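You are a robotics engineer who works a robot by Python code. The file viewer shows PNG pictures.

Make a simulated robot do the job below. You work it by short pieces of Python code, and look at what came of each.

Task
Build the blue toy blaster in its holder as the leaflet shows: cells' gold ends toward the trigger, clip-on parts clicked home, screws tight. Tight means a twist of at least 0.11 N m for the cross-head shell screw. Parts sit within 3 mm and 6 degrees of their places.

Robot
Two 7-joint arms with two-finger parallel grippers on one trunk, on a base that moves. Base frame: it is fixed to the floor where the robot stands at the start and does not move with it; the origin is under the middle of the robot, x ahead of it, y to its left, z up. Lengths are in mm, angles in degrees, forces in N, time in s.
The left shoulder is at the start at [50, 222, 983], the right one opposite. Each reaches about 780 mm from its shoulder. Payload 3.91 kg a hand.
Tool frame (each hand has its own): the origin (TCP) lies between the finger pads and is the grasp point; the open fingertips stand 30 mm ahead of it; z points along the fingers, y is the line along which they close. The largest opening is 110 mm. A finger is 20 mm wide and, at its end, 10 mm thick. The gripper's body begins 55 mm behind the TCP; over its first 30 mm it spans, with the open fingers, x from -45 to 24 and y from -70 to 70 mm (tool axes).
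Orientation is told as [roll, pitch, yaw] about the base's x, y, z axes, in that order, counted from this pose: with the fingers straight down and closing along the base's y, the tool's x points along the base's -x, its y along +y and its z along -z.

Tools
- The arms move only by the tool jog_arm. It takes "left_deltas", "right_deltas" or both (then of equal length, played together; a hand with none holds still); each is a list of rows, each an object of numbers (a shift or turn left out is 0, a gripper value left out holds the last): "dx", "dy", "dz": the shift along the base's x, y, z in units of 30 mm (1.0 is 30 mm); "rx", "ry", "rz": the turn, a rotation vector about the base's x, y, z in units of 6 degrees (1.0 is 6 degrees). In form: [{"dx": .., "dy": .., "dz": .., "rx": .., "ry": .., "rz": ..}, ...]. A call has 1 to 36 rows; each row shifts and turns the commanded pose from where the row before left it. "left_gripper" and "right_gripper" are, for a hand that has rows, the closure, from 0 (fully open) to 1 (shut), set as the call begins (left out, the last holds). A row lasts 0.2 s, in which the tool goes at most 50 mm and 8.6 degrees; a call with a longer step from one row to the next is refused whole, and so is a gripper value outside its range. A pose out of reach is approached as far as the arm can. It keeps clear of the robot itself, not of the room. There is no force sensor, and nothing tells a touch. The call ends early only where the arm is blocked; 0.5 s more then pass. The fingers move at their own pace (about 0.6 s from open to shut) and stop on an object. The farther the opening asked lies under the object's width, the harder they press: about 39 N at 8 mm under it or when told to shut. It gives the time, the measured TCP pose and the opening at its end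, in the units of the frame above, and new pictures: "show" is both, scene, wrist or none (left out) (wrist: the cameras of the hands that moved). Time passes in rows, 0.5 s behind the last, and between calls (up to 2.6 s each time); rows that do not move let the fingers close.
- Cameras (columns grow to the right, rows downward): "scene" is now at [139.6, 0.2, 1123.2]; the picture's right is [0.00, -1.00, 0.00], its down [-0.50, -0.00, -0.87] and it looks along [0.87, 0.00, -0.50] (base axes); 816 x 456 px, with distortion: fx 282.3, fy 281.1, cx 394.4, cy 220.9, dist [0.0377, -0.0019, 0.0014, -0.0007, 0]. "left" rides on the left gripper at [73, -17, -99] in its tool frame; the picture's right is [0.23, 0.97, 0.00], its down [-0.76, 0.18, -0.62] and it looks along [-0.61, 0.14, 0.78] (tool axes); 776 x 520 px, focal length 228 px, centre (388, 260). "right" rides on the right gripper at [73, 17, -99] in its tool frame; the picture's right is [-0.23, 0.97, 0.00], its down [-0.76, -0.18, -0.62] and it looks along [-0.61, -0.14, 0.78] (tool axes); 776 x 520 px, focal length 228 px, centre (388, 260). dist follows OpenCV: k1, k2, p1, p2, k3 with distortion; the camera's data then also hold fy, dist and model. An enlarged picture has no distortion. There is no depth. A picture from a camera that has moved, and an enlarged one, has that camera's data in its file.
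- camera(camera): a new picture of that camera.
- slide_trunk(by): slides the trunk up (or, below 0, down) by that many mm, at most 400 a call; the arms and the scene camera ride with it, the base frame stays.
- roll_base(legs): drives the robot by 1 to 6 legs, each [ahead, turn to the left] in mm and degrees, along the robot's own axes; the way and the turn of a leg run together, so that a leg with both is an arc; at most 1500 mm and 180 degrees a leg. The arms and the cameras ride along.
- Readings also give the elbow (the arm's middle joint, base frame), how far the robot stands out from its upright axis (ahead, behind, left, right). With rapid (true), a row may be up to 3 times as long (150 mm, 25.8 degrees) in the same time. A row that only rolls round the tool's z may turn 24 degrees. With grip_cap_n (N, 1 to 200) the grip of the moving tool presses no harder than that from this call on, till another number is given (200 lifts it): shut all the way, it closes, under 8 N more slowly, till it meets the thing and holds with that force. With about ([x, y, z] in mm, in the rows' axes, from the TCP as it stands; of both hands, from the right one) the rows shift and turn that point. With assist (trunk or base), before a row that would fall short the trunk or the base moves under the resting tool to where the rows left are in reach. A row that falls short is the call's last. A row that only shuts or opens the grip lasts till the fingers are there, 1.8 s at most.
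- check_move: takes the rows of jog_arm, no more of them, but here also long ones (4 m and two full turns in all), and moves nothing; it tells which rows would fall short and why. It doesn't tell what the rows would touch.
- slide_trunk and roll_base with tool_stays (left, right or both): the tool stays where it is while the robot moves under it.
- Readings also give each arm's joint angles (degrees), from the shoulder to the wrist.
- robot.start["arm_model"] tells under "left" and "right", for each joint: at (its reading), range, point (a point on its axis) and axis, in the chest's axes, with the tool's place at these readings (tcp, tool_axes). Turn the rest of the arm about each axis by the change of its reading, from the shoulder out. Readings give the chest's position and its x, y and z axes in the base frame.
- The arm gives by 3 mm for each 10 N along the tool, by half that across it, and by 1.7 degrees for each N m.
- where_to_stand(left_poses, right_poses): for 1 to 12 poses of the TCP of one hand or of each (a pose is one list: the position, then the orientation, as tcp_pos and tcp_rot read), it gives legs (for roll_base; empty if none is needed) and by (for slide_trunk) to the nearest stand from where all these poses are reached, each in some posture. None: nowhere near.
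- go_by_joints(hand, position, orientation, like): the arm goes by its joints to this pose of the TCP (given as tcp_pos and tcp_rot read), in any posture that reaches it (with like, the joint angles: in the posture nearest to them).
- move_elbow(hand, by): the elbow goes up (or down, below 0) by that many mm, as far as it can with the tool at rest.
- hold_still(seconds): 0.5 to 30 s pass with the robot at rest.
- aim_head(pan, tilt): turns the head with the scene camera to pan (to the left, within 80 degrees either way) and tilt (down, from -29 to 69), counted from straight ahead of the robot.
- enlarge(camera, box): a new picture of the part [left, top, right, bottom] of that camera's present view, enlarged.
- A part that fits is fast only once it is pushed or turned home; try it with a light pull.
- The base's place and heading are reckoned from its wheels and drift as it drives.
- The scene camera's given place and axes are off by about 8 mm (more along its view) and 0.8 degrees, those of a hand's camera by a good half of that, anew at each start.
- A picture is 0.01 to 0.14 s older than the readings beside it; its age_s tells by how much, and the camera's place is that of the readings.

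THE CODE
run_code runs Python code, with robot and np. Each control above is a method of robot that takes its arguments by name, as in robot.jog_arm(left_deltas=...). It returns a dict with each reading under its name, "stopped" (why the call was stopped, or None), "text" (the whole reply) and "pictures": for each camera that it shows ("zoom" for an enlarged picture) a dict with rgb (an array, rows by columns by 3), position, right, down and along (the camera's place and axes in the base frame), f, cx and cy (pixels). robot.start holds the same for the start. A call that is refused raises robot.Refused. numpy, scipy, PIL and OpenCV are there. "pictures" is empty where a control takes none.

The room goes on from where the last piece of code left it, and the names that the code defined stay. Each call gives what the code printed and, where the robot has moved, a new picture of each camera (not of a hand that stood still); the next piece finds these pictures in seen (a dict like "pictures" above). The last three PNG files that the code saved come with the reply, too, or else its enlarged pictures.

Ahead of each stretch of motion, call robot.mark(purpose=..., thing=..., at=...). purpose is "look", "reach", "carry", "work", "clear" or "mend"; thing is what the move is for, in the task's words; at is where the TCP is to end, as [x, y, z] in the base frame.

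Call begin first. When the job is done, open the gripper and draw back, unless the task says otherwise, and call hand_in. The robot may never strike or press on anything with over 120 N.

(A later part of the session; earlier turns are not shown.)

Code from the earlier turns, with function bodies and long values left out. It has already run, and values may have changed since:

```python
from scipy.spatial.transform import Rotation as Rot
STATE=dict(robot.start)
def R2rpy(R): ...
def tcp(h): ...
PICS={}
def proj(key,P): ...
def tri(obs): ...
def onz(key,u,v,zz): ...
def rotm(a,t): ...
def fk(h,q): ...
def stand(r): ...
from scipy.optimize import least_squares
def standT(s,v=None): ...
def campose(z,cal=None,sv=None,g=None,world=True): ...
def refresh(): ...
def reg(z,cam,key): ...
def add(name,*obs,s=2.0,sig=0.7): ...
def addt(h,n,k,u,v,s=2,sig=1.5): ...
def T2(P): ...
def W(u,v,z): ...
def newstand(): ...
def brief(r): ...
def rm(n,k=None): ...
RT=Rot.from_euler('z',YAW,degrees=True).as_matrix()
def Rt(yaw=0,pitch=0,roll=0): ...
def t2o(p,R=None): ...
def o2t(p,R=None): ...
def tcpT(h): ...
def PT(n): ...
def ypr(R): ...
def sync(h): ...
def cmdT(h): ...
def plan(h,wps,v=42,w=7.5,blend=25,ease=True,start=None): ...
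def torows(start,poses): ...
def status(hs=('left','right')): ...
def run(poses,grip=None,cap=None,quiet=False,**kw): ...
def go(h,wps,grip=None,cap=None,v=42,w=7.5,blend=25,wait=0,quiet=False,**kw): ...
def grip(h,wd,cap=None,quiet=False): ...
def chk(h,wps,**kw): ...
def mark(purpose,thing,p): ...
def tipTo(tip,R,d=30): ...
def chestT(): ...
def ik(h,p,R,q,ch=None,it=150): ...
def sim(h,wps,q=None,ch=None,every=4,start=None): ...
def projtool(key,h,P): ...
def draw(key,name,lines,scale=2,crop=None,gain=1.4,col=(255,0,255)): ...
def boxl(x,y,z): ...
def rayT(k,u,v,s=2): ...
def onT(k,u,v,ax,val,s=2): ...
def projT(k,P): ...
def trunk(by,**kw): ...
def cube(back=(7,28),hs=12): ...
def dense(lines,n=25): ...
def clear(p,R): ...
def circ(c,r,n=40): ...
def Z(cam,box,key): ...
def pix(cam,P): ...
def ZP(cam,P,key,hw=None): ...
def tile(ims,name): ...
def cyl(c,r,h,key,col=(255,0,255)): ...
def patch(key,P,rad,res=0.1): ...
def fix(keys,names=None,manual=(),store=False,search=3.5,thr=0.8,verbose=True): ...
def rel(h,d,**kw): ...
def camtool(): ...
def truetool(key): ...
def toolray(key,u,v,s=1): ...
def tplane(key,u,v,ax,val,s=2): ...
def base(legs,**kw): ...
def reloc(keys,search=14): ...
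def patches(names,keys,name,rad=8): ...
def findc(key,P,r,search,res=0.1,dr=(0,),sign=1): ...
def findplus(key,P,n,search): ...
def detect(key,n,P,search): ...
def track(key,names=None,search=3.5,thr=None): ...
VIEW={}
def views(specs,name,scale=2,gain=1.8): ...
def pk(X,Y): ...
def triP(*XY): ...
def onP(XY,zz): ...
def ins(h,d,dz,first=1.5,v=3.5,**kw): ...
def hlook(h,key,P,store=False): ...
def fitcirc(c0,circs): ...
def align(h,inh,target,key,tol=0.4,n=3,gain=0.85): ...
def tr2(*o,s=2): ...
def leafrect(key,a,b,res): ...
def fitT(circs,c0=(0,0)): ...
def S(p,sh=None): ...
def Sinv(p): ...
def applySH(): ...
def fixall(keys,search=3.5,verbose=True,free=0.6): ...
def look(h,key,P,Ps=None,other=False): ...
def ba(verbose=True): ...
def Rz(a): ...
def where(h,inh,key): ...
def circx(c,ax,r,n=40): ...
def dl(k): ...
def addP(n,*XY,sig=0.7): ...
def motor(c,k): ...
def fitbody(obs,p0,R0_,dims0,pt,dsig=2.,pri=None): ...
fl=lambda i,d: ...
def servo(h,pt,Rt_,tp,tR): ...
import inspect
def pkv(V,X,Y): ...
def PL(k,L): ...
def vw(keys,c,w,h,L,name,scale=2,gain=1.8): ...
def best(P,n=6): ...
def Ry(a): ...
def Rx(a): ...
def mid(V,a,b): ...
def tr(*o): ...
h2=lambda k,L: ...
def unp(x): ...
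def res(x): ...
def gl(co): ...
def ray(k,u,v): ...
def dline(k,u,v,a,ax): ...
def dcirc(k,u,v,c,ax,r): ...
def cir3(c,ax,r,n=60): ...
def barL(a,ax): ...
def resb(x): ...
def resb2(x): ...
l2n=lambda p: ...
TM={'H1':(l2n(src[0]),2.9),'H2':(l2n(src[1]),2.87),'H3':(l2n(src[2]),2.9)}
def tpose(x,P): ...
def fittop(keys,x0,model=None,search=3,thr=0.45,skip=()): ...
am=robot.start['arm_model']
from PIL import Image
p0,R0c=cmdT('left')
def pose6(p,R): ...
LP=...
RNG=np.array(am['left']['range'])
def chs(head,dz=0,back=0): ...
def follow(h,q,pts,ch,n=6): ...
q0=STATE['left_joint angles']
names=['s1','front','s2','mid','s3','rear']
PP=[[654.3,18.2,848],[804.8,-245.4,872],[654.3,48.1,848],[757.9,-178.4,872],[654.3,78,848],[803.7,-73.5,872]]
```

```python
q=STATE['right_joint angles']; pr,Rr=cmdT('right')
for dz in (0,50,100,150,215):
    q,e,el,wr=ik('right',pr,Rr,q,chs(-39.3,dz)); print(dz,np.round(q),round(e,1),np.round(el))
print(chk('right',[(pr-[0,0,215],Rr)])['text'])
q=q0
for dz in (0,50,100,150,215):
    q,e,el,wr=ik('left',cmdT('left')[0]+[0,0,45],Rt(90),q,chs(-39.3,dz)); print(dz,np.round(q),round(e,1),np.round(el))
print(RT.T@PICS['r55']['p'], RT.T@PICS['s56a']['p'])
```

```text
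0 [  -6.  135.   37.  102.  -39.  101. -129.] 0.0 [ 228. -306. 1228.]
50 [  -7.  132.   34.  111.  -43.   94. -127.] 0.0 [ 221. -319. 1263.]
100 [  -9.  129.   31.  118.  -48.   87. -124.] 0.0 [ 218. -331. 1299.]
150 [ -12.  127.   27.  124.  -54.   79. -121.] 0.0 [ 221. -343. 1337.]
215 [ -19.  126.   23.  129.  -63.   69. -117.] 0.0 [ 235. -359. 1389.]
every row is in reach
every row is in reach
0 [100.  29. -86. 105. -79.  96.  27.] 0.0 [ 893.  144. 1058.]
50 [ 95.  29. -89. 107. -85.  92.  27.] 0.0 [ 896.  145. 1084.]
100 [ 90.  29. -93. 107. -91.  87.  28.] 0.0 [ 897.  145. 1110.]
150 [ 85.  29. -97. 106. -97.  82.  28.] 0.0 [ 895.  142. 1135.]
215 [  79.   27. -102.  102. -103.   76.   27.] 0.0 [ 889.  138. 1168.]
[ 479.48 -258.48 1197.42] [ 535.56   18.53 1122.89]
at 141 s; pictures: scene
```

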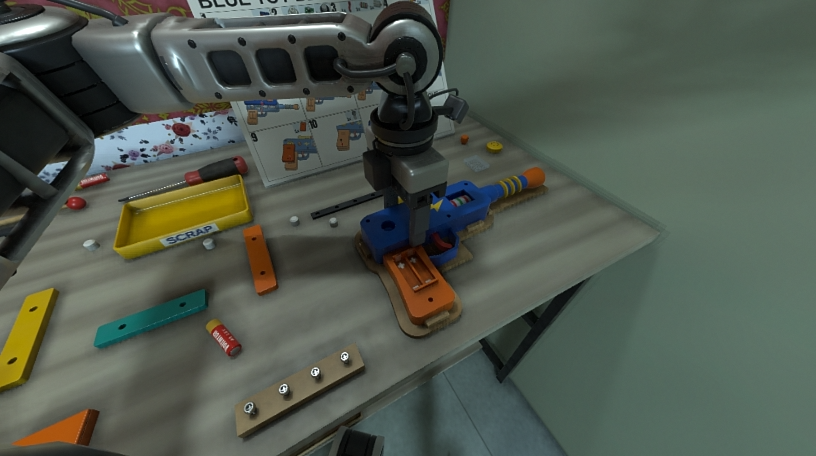

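```python
ks=[k for k,z in PICS.items() if z['f']<420]
print([(k,PICS[k]['cam'],np.round(RT.T@PICS[k]['p']),np.round(RT.T@PICS[k]['R'][:,2],2)) for k in ks])
Image.fromarray(np.asarray(robot.start['pictures']['scene']['rgb']).astype(np.uint8)).resize((1632,912)).save('a.png')
```

```text
[('sw', 'scene', array([ 128.,   41., 1121.]), array([ 0.83,  0.23, -0.5 ])), ('sl', 'scene', array([ 128.,   41., 1121.]), array([ 0.83,  0.23, -0.5 ])), ('rl', 'right', array([ 337., -151., 1172.]), array([ 0.63,  0.02, -0.78])), ('rfull', 'right', array([ 733., -133., 1242.]), array([ 0.62, -0.09, -0.78])), ('s2', 'scene', array([ 526.,    0., 1241.]), array([ 0.55, -0.83, -0.  ])), ('_fullscene', 'scene', array([ 536.,   19., 1123.]), array([ 0.63, -0.31, -0.71])), ('_fullright', 'right', array([ 479., -258., 1197.]), array([ 0.24, -0.58, -0.78])), ('r10w', 'right', array([ 689., -107.,  959.]), array([ 0.61, -0.14, -0.78])), ('r11w', 'right', array([ 688., -105.,  941.]), array([ 0.61, -0.14, -0.78])), ('l12w', 'left', array([788., 136., 935.]), array([ 0.59,  0.17, -0.79])), ('_fullleft', 'left', array([ 795., -188.,  956.]), array([-0.15,  0.6 , -0.79])), ('r14w', 'right', array([ 480., -259., 1153.]), array([ 0.24, -0.58, -0.78])), ('l15w', 'left', array([ 721., -143.,  962.]), array([ 0.61,  0.14, -0.78])), ('l16w', 'left', array([ 722., -145.,  951.]), array([ 0.61,  0.14, -0.78])), ('l17w', 'left', array([814., 198., 932.]), array([ 0.6 ,  0.14, -0.78])), ('l19w', 'left', array([ 709., -107.,  963.]), array([ 0.6 ,  0.14, -0.78])), ('l20w', 'left', array([ 712., -109.,  951.]), array([ 0.6 ,  0.14, -0.78])), ('l21w', 'left', array([ 712., -109.,  951.]), array([ 0.6 ,  0.14, -0.78])), ('l22_0', 'left', array([ 712., -109.,  951.]), array([ 0.6 ,  0.14, -0.78])), ('l22_1', 'left',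 array([ 711., -106.,  951.]), array([ 0.6 ,  0.14, -0.78])), ('l22_2', 'left', array([ 711., -107.,  951.]), array([ 0.6 ,  0.14, -0.78])), ('l23w', 'left', array([ 710., -108.,  945.]), array([ 0.61,  0.14, -0.78])), ('l24w', 'left', array([1143.,   97.,  970.]), array([-0.12,  0.61, -0.79])), ('l27w', 'left', array([ 827., -125.,  973.]), array([-0.56, -0.26, -0.78])), ('l28_0', 'left', array([ 827., -121.,  973.]), array([-0.55, -0.28, -0.78])), ('l28_1', 'left', array([ 827., -121.,  973.]), array([-0.56, -0.28, -0.78])), ('l28_2', 'left', array([ 827., -121.,  973.]), array([-0.56, -0.28, -0.78])), ('l29w', 'left', array([ 828., -122.,  955.]), array([-0.55, -0.28, -0.78])), ('l30w', 'left', array([781., -67., 935.]), array([-0.37,  0.5 , -0.79])), ('l31w', 'left', array([ 793., -287.,  965.]), array([-0.14,  0.61, -0.78])), ('l32w', 'left', array([ 795., -287.,  955.]), array([-0.14,  0.61, -0.78])), ('l33w', 'left', array([ 794., -288.,  947.]), array([-0.14,  0.6 , -0.78])), ('l34w', 'left', array([1105.,  270.,  967.]), array([-0.57,  0.25, -0.78])), ('l37w', 'left', array([ 711., -183.,  967.]), array([ 0.61,  0.14, -0.78])), ('l38', 'left', array([ 711., -184.,  967.]), array([ 0.61,  0.14, -0.78])), ('l38b', 'left', array([ 712., -184.,  962.]), array([ 0.61,  0.14, -0.78])), ('l39w', 'left', array([ 712., -184.,  953.]), array([ 0.61,  0.14, -0.78])), ('l40w', 'left', array([917., 321., 980.]), array([ 0.41,  0.35, -0.84])), ('l42w', 'left', array([ 736., -184.,  972.]), array([ 0.6 ,  0.14, -0.78])), ('l43w', 'left', array([ 737., -184.,  955.]), array([ 0.61,  0.14, -0.78])), ('l44w', 'left', array([1123.,  449.,  980.]), array([ 0.07,  0.6 , -0.8 ])), ('l45w', 'left', array([1136.,  447.,  932.]), array([ 0.07,  0.61, -0.79])), ('l46w', 'left', array([1056.,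  365., 1023.]), array([ 0.07,  0.6 , -0.79])), ('l47w', 'left', array([ 763., -339.,  962.]), array([ 0.07,  0.6 , -0.79])), ('l48w', 'left', array([ 763., -341.,  947.]), array([ 0.07,  0.6 , -0.8 ])), ('l50w', 'left', array([965., -79., 948.]), array([-0.15,  0.6 , -0.79])), ('l51w', 'left', array([965., -79., 948.]), array([-0.15,  0.6 , -0.79])), ('l52w', 'left', array([964., -79., 929.]), array([-0.14,  0.6 , -0.79])), ('l53w', 'left', array([ 794., -187.,  973.]), array([-0.14,  0.6 , -0.78])), ('l54w', 'left', array([ 796., -189.,  965.]), array([-0.14,  0.6 , -0.78])), ('l55w', 'left', array([ 795., -188.,  956.]), array([-0.15,  0.6 , -0.79]))]
at 141 s; pictures: a.png
```

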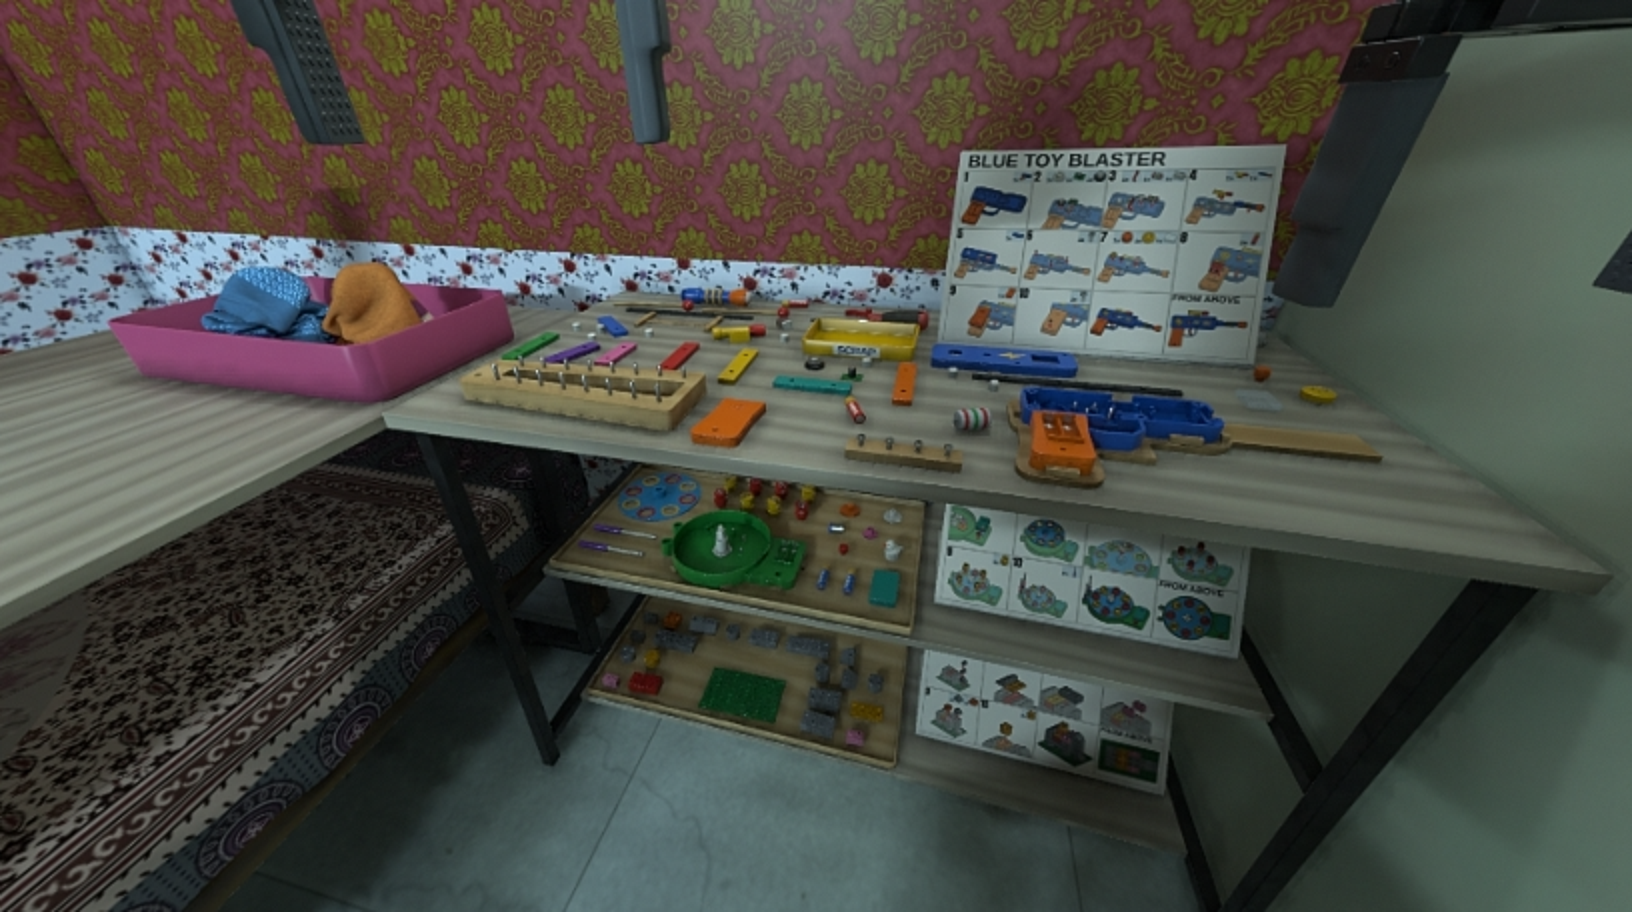

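```python
vw(['s2'],None,816,520,[np.array([[u_,-478,z_] for u_ in (200,600,1200)]) for z_ in (1240,1500)][:0]+[np.array([[u_,-478,z_] for u_ in (550,800,1200)]) for z_ in (1240,1500)],'a.png',scale=2)
```

```text
at 141 s; pictures: a.png
```

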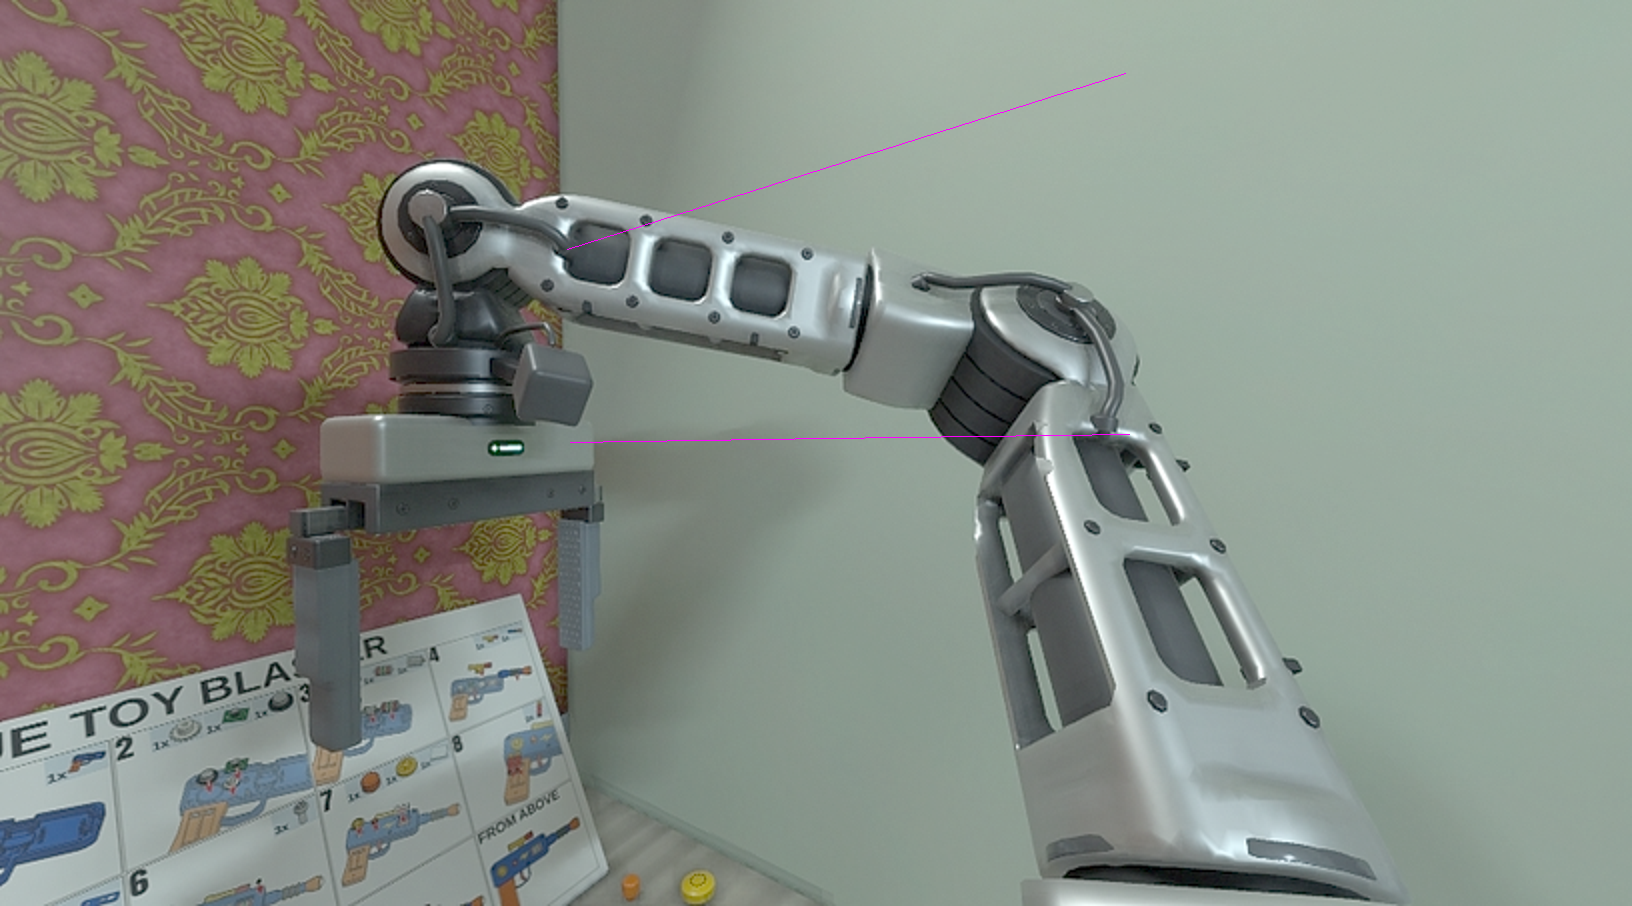

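```python
p0,R0c=cmdT('left')
mark('clear','top shell',p0+[0,0,40])
grip('left',69.5,quiet=True)
pre=np.array([700,0,893.])
wps=[(p0+[0,0,38],R0c),(pre,Rt(90))]
print(chk('left',wps)['text'])
ps=plan('left',wps,v=35,blend=15); print(len(ps))
run({'left':ps[:2]},quiet=True)
mark('reach','screw',[654.3,18.2,848])
run({'left':ps[2:]},grip={'left':20})
r=trunk(120,tool_stays='both'); status()
```

```text
every row is in reach
every row is in reach
7
left t 143.4 tcp [700.8   2.6 893.4] ypr [90.1  0.1 -0.3] err [0.8 2.6 0.4] [-0.3 -0.1  0.1] w 20.3 
   q [102.6, 41.4, -82.6, 138.8, -72.2, 93.0, 47.9] elb [ 902.  213. 1059.] chest z 1006.5
left t 145.9 tcp [701.    1.8 891.7] ypr [90.  -0.  -0.2] err [ 1.   1.8 -1.3] [-0.2  0.  -0. ] w 20.3 
   q [87.0, 40.9, -99.2, 140.2, -100.2, 84.6, 49.4] elb [ 906.  206. 1112.] chest z 1128.2
right t 145.9 tcp [ 506.4 -336.4 1103.3] ypr [-54.5  -0.2   0.1] err [-0.5  1.1 -2.5] [0.  0.1 0. ] w 15.4 
   q [-9.5, 127.8, 29.5, 121.3, -49.8, 83.8, -122.6] elb [ 218. -336. 1313.] chest z 1128.2
at 146 s; pictures: scene, left
```

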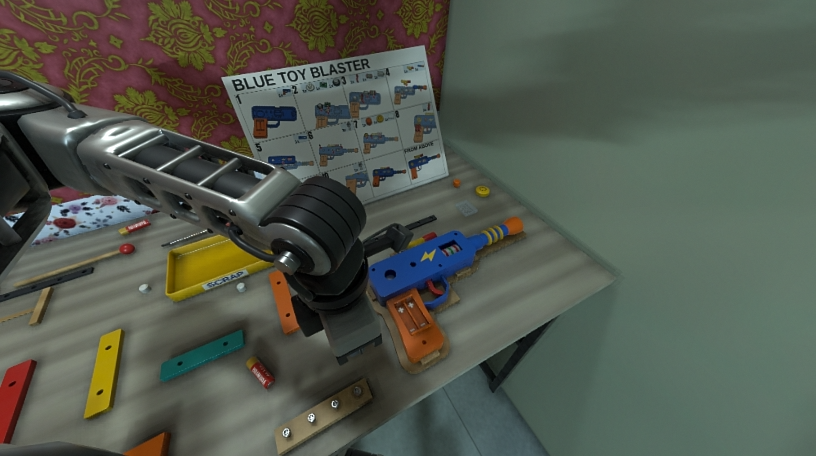

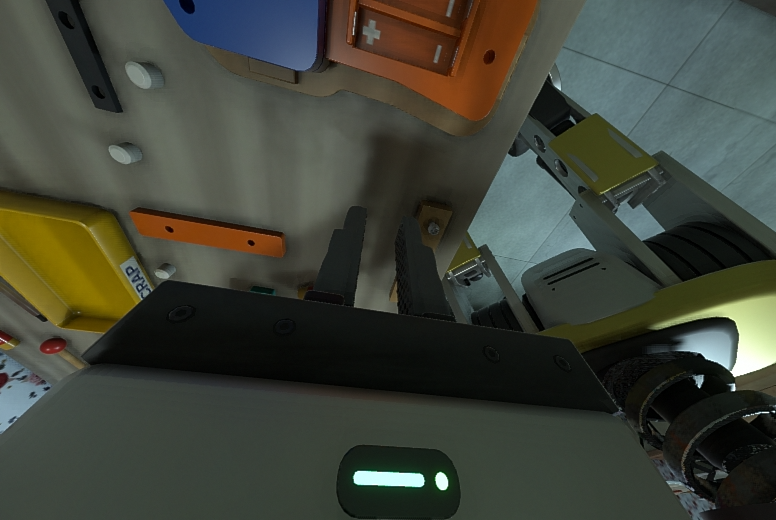

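```python
r=trunk(95,tool_stays='both'); status()
print(r['trunk travel left (down, up)'],r['stands out'])
p0,R0c=cmdT('left')
for vv in (18.2,48.1,78,108.4):
    wps=[(np.array([654.3,vv,875]),Rt(90)),(np.array([654.3,vv,848]),Rt(90))]
    print(vv,chk('left',wps)['text'][:300])
for a,b in [(803.7,-73.5),(757.9,-178.4),(804.8,-245.4)]:
    for y0 in (225,):
        wps=[(np.array([a,b,900]),Rt(160)),(np.array([a,b,876]),Rt(y0)),(np.array([a,b,876]),Rt(y0-110)),(np.array([a,b,876]),Rt(y0-220)),(np.array([a,b,876]),Rt(y0-320))]
        try: print(a,b,robot.check_move(left_deltas=None) if False else chk('left',wps,w=24)['text'][:300])
        except Exception as e: print(e)
```

```text
left t 148.0 tcp [700.9   1.6 891.4] ypr [90.  -0.  -0.2] err [ 0.9  1.6 -1.6] [-0.2  0.  -0. ] w 20.3 
   q [75.5, 39.0, -109.8, 132.8, -118.7, 77.4, 48.5] elb [ 899.  197. 1154.] chest z 1221.6
right t 148.0 tcp [ 506.5 -336.3 1103.7] ypr [-54.5  -0.1   0.1] err [-0.4  1.2 -2.1] [0. 0. 0.] w 15.4 
   q [-18.5, 125.8, 23.0, 129.7, -62.5, 69.7, -117.2] elb [ 233. -358. 1386.] chest z 1221.6
[-465.0, 17.0] [370.0, 293.0, 461.0, 533.0]
every row is in reach
18.2 every row is in reach
every row is in reach
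48.1 every row is in reach
left hand would fall short: row 1 (row 1: joint 4 at its end (1 is at the shoulder); short by 9.0 mm and 0.0 degrees; another posture of the arm reaches the last pose; with assist the robot looks for a place from which the rows are in reach)
78 left hand would fall short: row 1 (row 1: joint 4 at its end (1 is at the shoulder); short by 9.0 mm and 0.0 degrees; another posture of the arm reaches the last pose; with assist the robot looks for a place from which the rows are in reach)
left hand would fall short: row 1, 2 (row 1: joint 4 at its end (1 is at the shoulder); short by 42.0 mm and 0.0 degrees; the last pose is in reach with the trunk moved by -400.0 mm; with assist the robot looks for a place from which the rows are in reach)
108.4 left hand would fall short: row 1, 2 (row 1: joint 4 at its end (1 is at the shoulder); short by 42.0 mm and 0.0 degrees; the last pose is in reach with the trunk moved by -400.0 mm; with assist the robot looks for a place from which the rows are in reach)
every row is in reach
803.7 -73.5 every row is in reach
every row is in reach
757.9 -178.4 every row is in reach
every row is in reach
804.8 -245.4 every row is in reach
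at 148 s; pictures: scene
```

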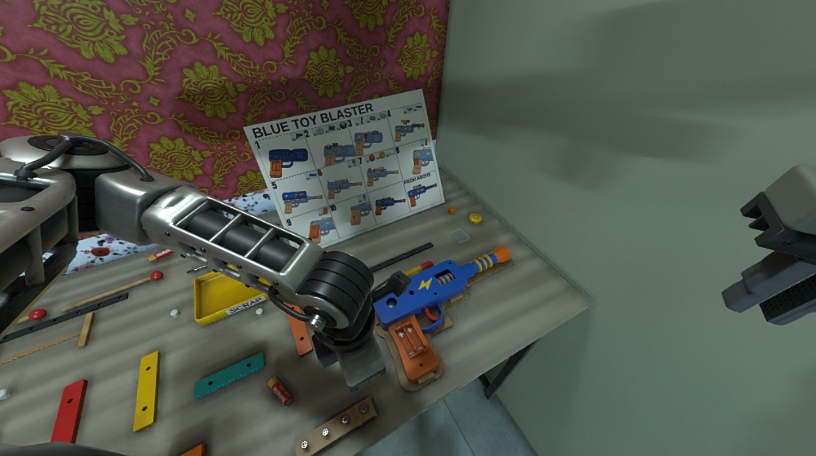

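```python
c=np.array([654.3,18.2,818])
Z('left',[130,0,630,335],'l57w'); fix('l57w'); ZP('left',c,'l57'); print(truetool('l57')[0])
def scrL(top,ax=(0,0,1.),hh=4.5,L=23):
    top=np.asarray(top,float); ax=np.asarray(ax,float)
    return [cir3(top,ax,4.0),cir3(top-ax*hh,ax,5.0),cir3(top-ax*L,ax,2.4)]
vw(['l57'],c,300,260,scrL([654.3,18.2,823.5]),'a.png',scale=3);VA=dict(VIEW)
vw(['s56a','s14x'],c,200,200,scrL([654.3,18.2,823.5]),'b.png',scale=4);VB=dict(VIEW)
```

```text
l57w fix [ 0.01  0.03 -0.07] [-0.23 -0.47 -1.19] {'griphole': 0.04, 'ohole': 0.16, 'ohole2': 0.05}
[701.51   1.3  891.68]
at 148 s; pictures: a.png, b.png
```

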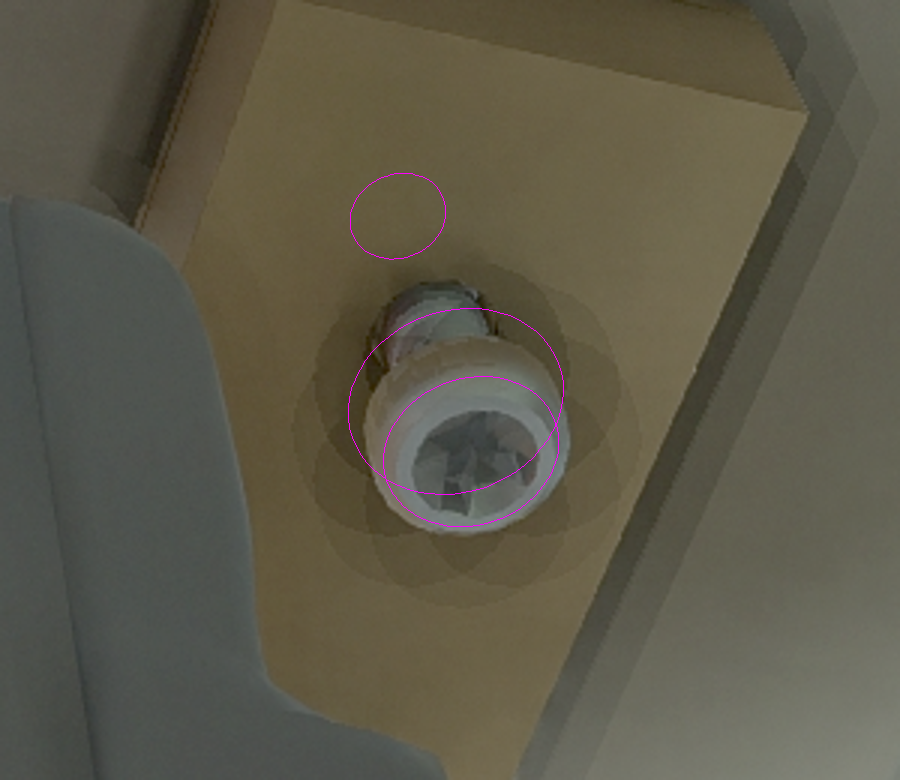

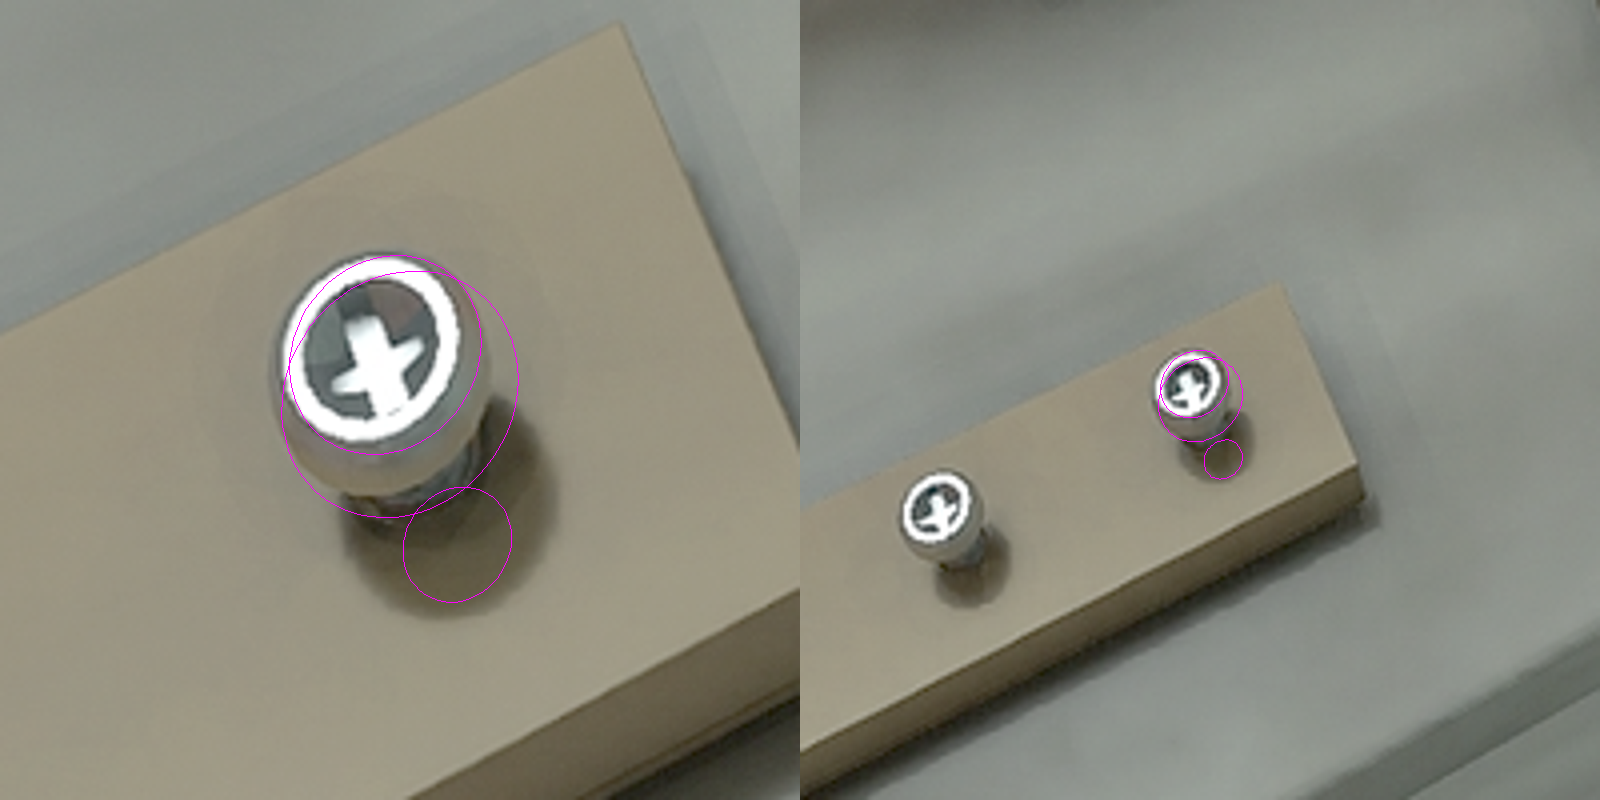

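```python
T1,e=tr(pkv(VA,476,463),pkv(VB,373,347)); print(T1,e)
az=np.array([0,0,1.])
und=[pkv(VA,*q) for q in [(465,335),(410,350),(375,390),(525,352)]]+[pkv(VB,*q) for q in [(370,499),(420,487),(320,488),(470,440)]]
sil=[pkv(VA,*q) for q in [(365,425),(570,435)]]+[pkv(VB,*q) for q in [(271,395),(492,340)]]
topo=[pkv(VA,*q) for q in [(396,470),(480,396),(557,455),(460,527)]]+[pkv(VB,*q) for q in [(283,360),(462,335),(380,254),(365,441)]]
def rsx(x): return np.array([dcirc(*p,T1-az*x[0],az,x[1]) for p in und]+[dline(*p,T1,az)-x[1] for p in sil]+[dcirc(*p,T1,az,x[2]) for p in topo])
s_=least_squares(rsx,[3.7,4.6,3.7]); print(s_.x,np.round(s_.fun,2))
print('block top',tr(pkv(VA,806,112),pkv(VB,1357,462))) 
SCR=[T1]+[onT('s56a',621,526,2,T1[2],2),onT('s56a',241,716,2,T1[2],2),onT('s56b',568,543,2,T1[2],2)]
print(SCR, onT('s56b',967,336,2,T1[2],2))
```

```text
[654.35  18.4  824.38] [0.2 0.2]
[4.19 4.47 3.67] [ 0.01  0.07  0.12  0.01  0.11  0.04  0.36  0.25 -0.32  0.09  0.15 -0.06  0.19  0.02  0.18  0.35  0.3   0.18  0.15  0.03]
block top (array([641.48,   3.79, 811.91]), array([0.4, 0.4]))
[array([654.35,  18.4 , 824.38]), array([654.2 ,  48.08, 824.38]), array([654.66,  78.53, 824.38]), array([654.6 , 108.57, 824.38])] [654.67  78.59 824.38]
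at 148 s; pictures: none, as the robot has not moved
```

```python
tp,tR=truetool('l57')
pg=np.array([654.35,18.4,848.2]); pc_,Rc_=servo('left',pg,Rt(90),tp,tR)
mark('reach','screw',pg)
go('left',[(pc_+[0,0,18],Rc_),(pc_,Rc_)],v=22,blend=10,wait=1)
c=np.array([654.3,18.2,820])
Z('left',[130,0,630,335],'l58w'); fix('l58w'); ZP('left',c,'l58'); tp,tR=truetool('l58'); print(tp,ypr(tR))
vw(['l58'],c,400,300,scrL(T1,hh=4,L=12.4),'a.png',scale=3);VA=dict(VIEW)
print('head in tool',tR.T@(T1-tp))
```

```text
left t 149.2 tcp [652.9  19.1 850.8] ypr [89.5 -0.3  0.1] err [0.  2.  1.3] [-0.1  0.2 -0.4] w 20.3 
   q [66.7, 33.2, -114.5, 132.8, -130.2, 78.4, 57.1] elb [ 883.  181. 1112.] chest z 1221.6
l58w fix [ 0.   -0.02  0.  ] [-0.41 -0.1  -0.43] {'ohole': 0.01}
[654.46  19.27 850.57] [89.54 -0.23  0.14]
head in tool [ 0.94 -0.   26.19]
at 149 s; pictures: scene, left, a.png
```

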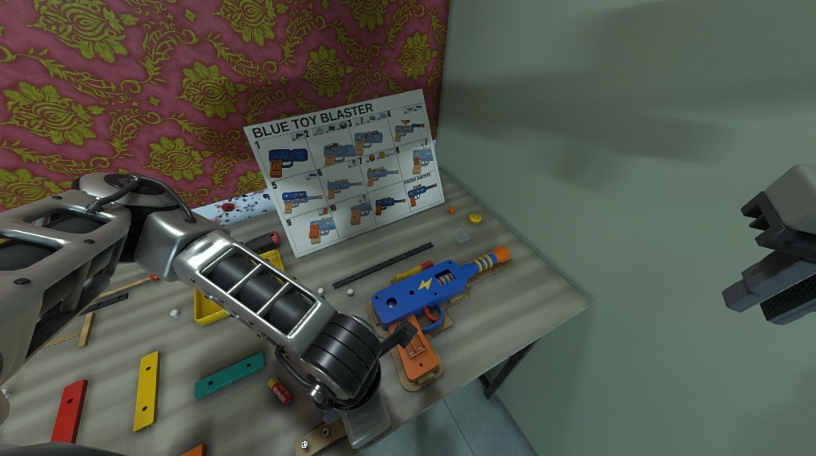

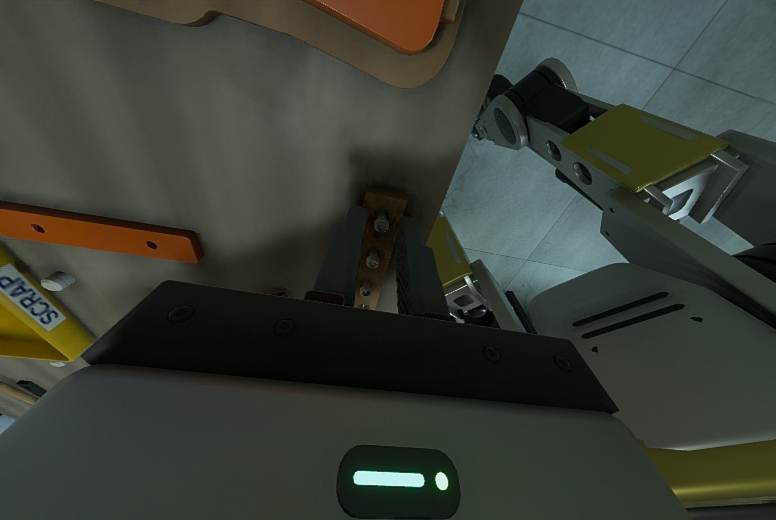

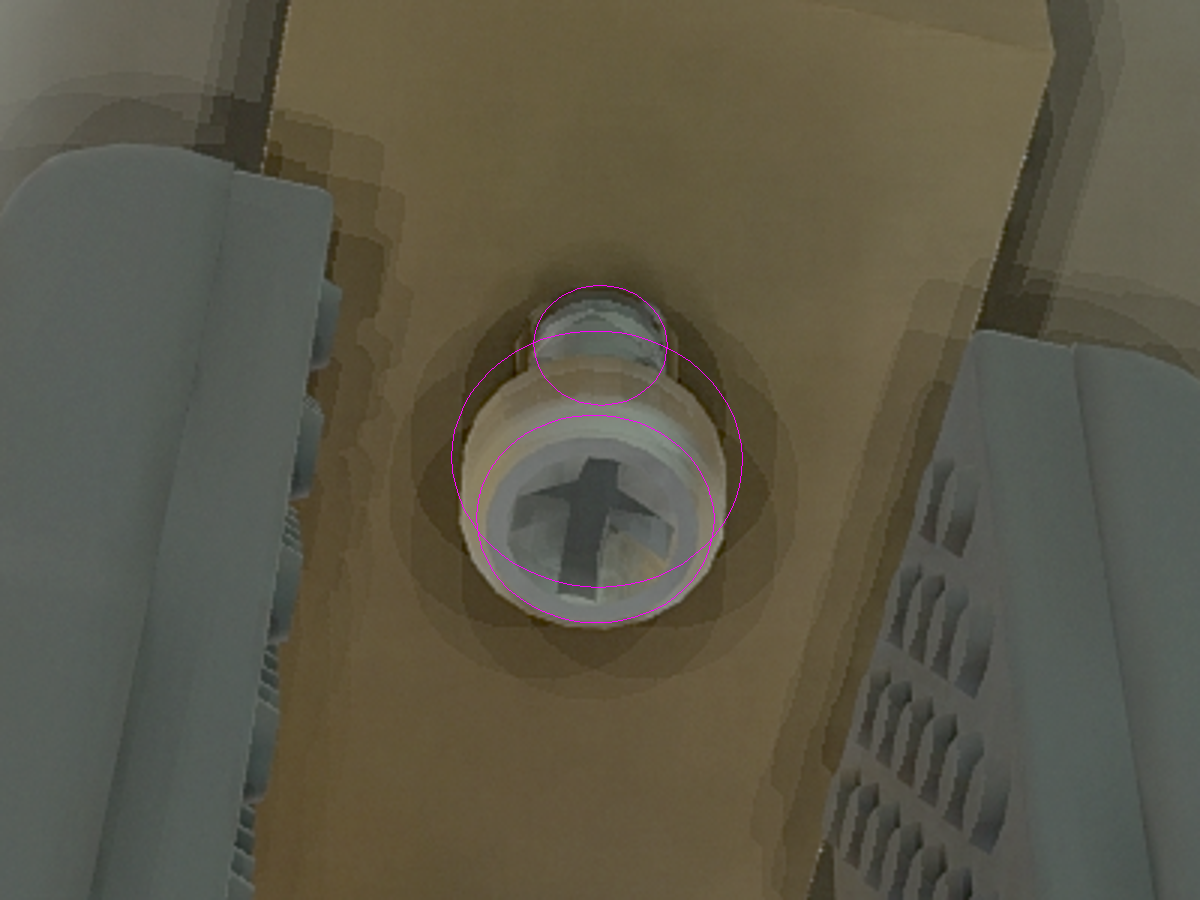

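```python
rel('left',[0,-0.7,-2.3],quiet=True)
grip('left',0,cap=20)
Z('left',[130,0,630,335],'l59w'); fix('l59w'); ZP('left',c,'l59'); tp,tR=truetool('l59'); print(tp,ypr(tR))
vw(['l59'],c,400,300,scrL(T1,hh=4,L=12.4),'a.png',scale=3);VA=dict(VIEW)
print('head in tool',tR.T@(T1-tp))
```

```text
left t 151.1 tcp [653.6  16.6 846.4] ypr [89.6 -0.3  0.1] err [ 0.7  0.2 -0.8] [-0.1  0.2 -0.3] w 8.2 
   q [66.4, 33.1, -114.6, 132.3, -130.5, 78.0, 56.9] elb [ 882.  179. 1108.] chest z 1221.6
l59w fix [0. 0. 0.] [0. 0. 0.] {}
[653.93  18.03 849.1 ] [89.5  -0.31  0.04]
head in tool [-0.35 -0.55 24.72]
at 151 s; pictures: scene, left, a.png
```

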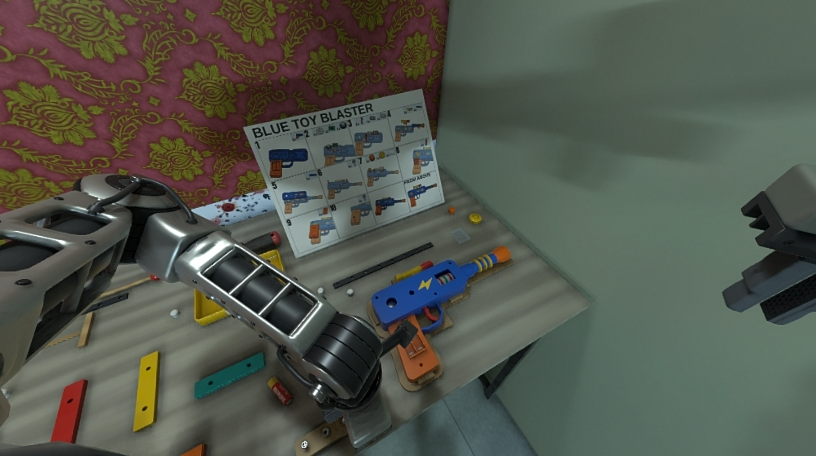

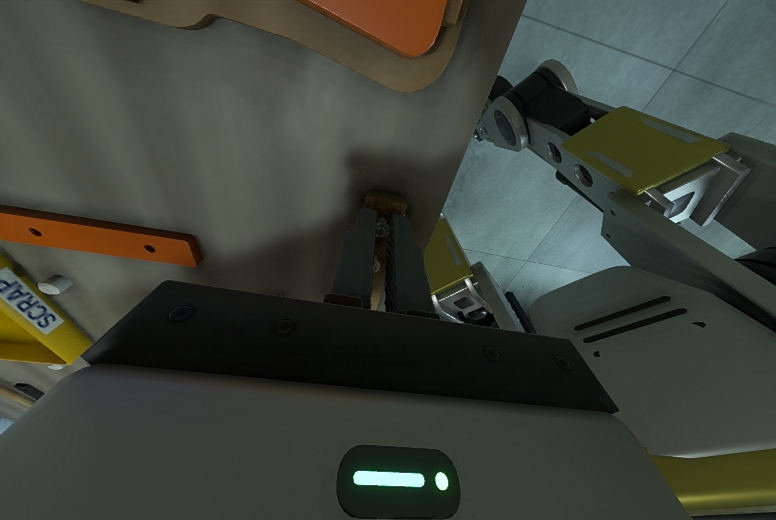

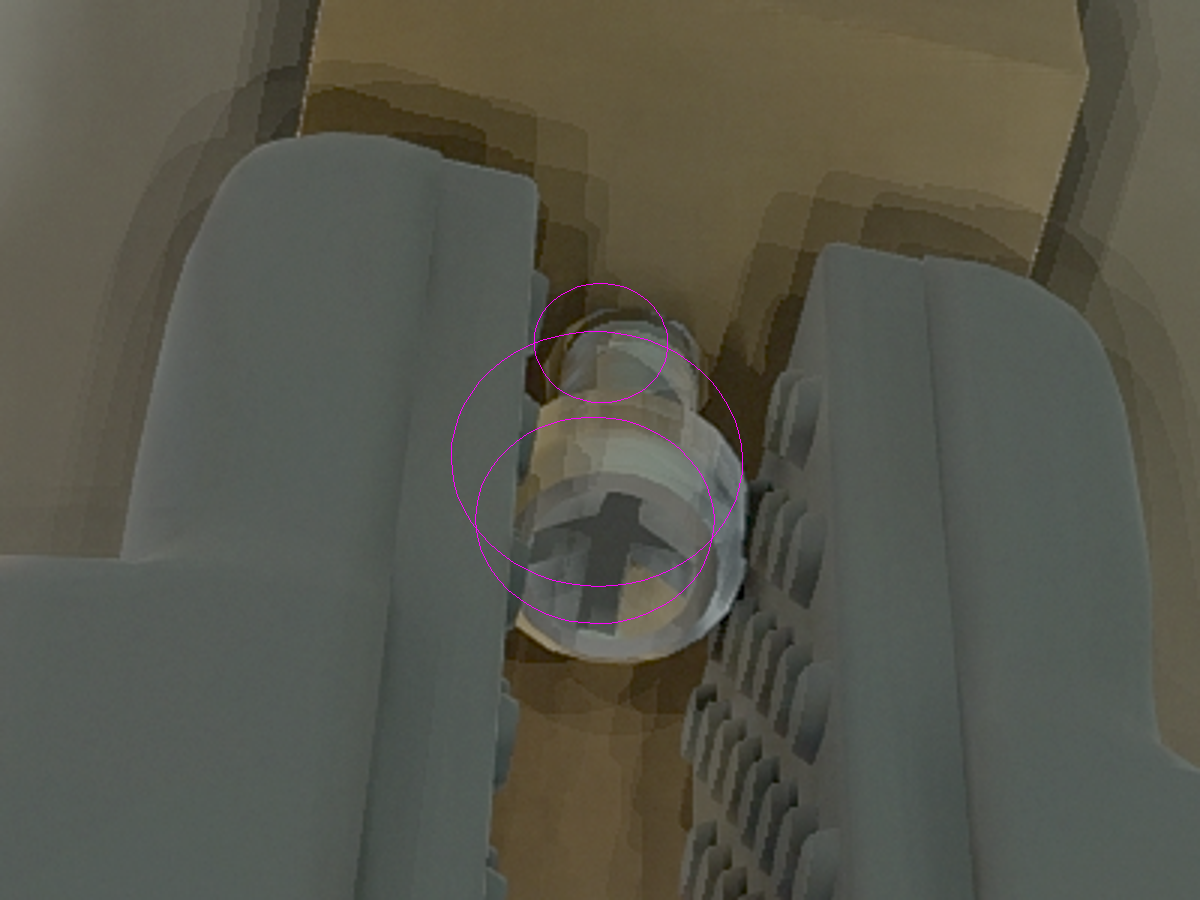

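```python
ZP('right',np.array([[803,-60,842],[760,-255,842],[660,-90,828],[893,-100,804]]),'r59w'); ZP('right',np.array([781,-100,842]),'r59a'); ZP('right',np.array([781,-215,842]),'r59b')
ZP('scene',np.array([[803,-60,842],[760,-255,842],[893,-260,804],[893,-20,804]]),'s59w'); ZP('scene',np.array([781,-130,842]),'s59a'); ZP('scene',np.array([781,-215,842]),'s59b')
fixall(['r59w','s59w'])
xt=fittop(['r59w','r59a','r59b','s59w','s59a','s59b'],[0,0.3,0,0,0,0.004])
vw(['r59w'],None,776,520,[cir3(tpose(xt,P),az,r_) for P,r_ in TM.values()],'a.png',scale=2)
vw(['s59w'],None,816,520,[cir3(tpose(xt,P),az,r_) for P,r_ in TM.values()],'b.png',scale=2)
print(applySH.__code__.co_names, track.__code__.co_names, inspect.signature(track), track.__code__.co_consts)
```

```text
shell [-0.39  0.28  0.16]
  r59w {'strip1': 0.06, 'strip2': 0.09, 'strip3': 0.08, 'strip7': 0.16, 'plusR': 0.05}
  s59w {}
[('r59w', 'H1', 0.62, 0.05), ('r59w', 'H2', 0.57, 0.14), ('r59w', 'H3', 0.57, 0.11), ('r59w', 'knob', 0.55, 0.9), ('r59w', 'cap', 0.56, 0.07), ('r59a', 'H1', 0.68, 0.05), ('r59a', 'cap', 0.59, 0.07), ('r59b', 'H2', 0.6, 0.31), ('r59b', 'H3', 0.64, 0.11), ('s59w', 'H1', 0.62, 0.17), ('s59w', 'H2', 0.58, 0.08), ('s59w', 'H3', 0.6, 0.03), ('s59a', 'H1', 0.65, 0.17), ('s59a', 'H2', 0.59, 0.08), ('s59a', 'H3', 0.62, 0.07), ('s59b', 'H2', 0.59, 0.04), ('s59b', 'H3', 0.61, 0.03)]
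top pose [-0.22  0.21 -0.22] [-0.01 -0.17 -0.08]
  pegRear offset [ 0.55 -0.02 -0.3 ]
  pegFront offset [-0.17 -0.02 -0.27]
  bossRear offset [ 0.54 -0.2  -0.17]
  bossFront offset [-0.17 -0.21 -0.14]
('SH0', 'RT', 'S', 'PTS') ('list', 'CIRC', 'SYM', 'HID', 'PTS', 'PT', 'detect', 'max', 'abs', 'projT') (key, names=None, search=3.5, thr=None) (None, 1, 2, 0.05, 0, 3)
at 151 s; pictures: a.png, b.png
```

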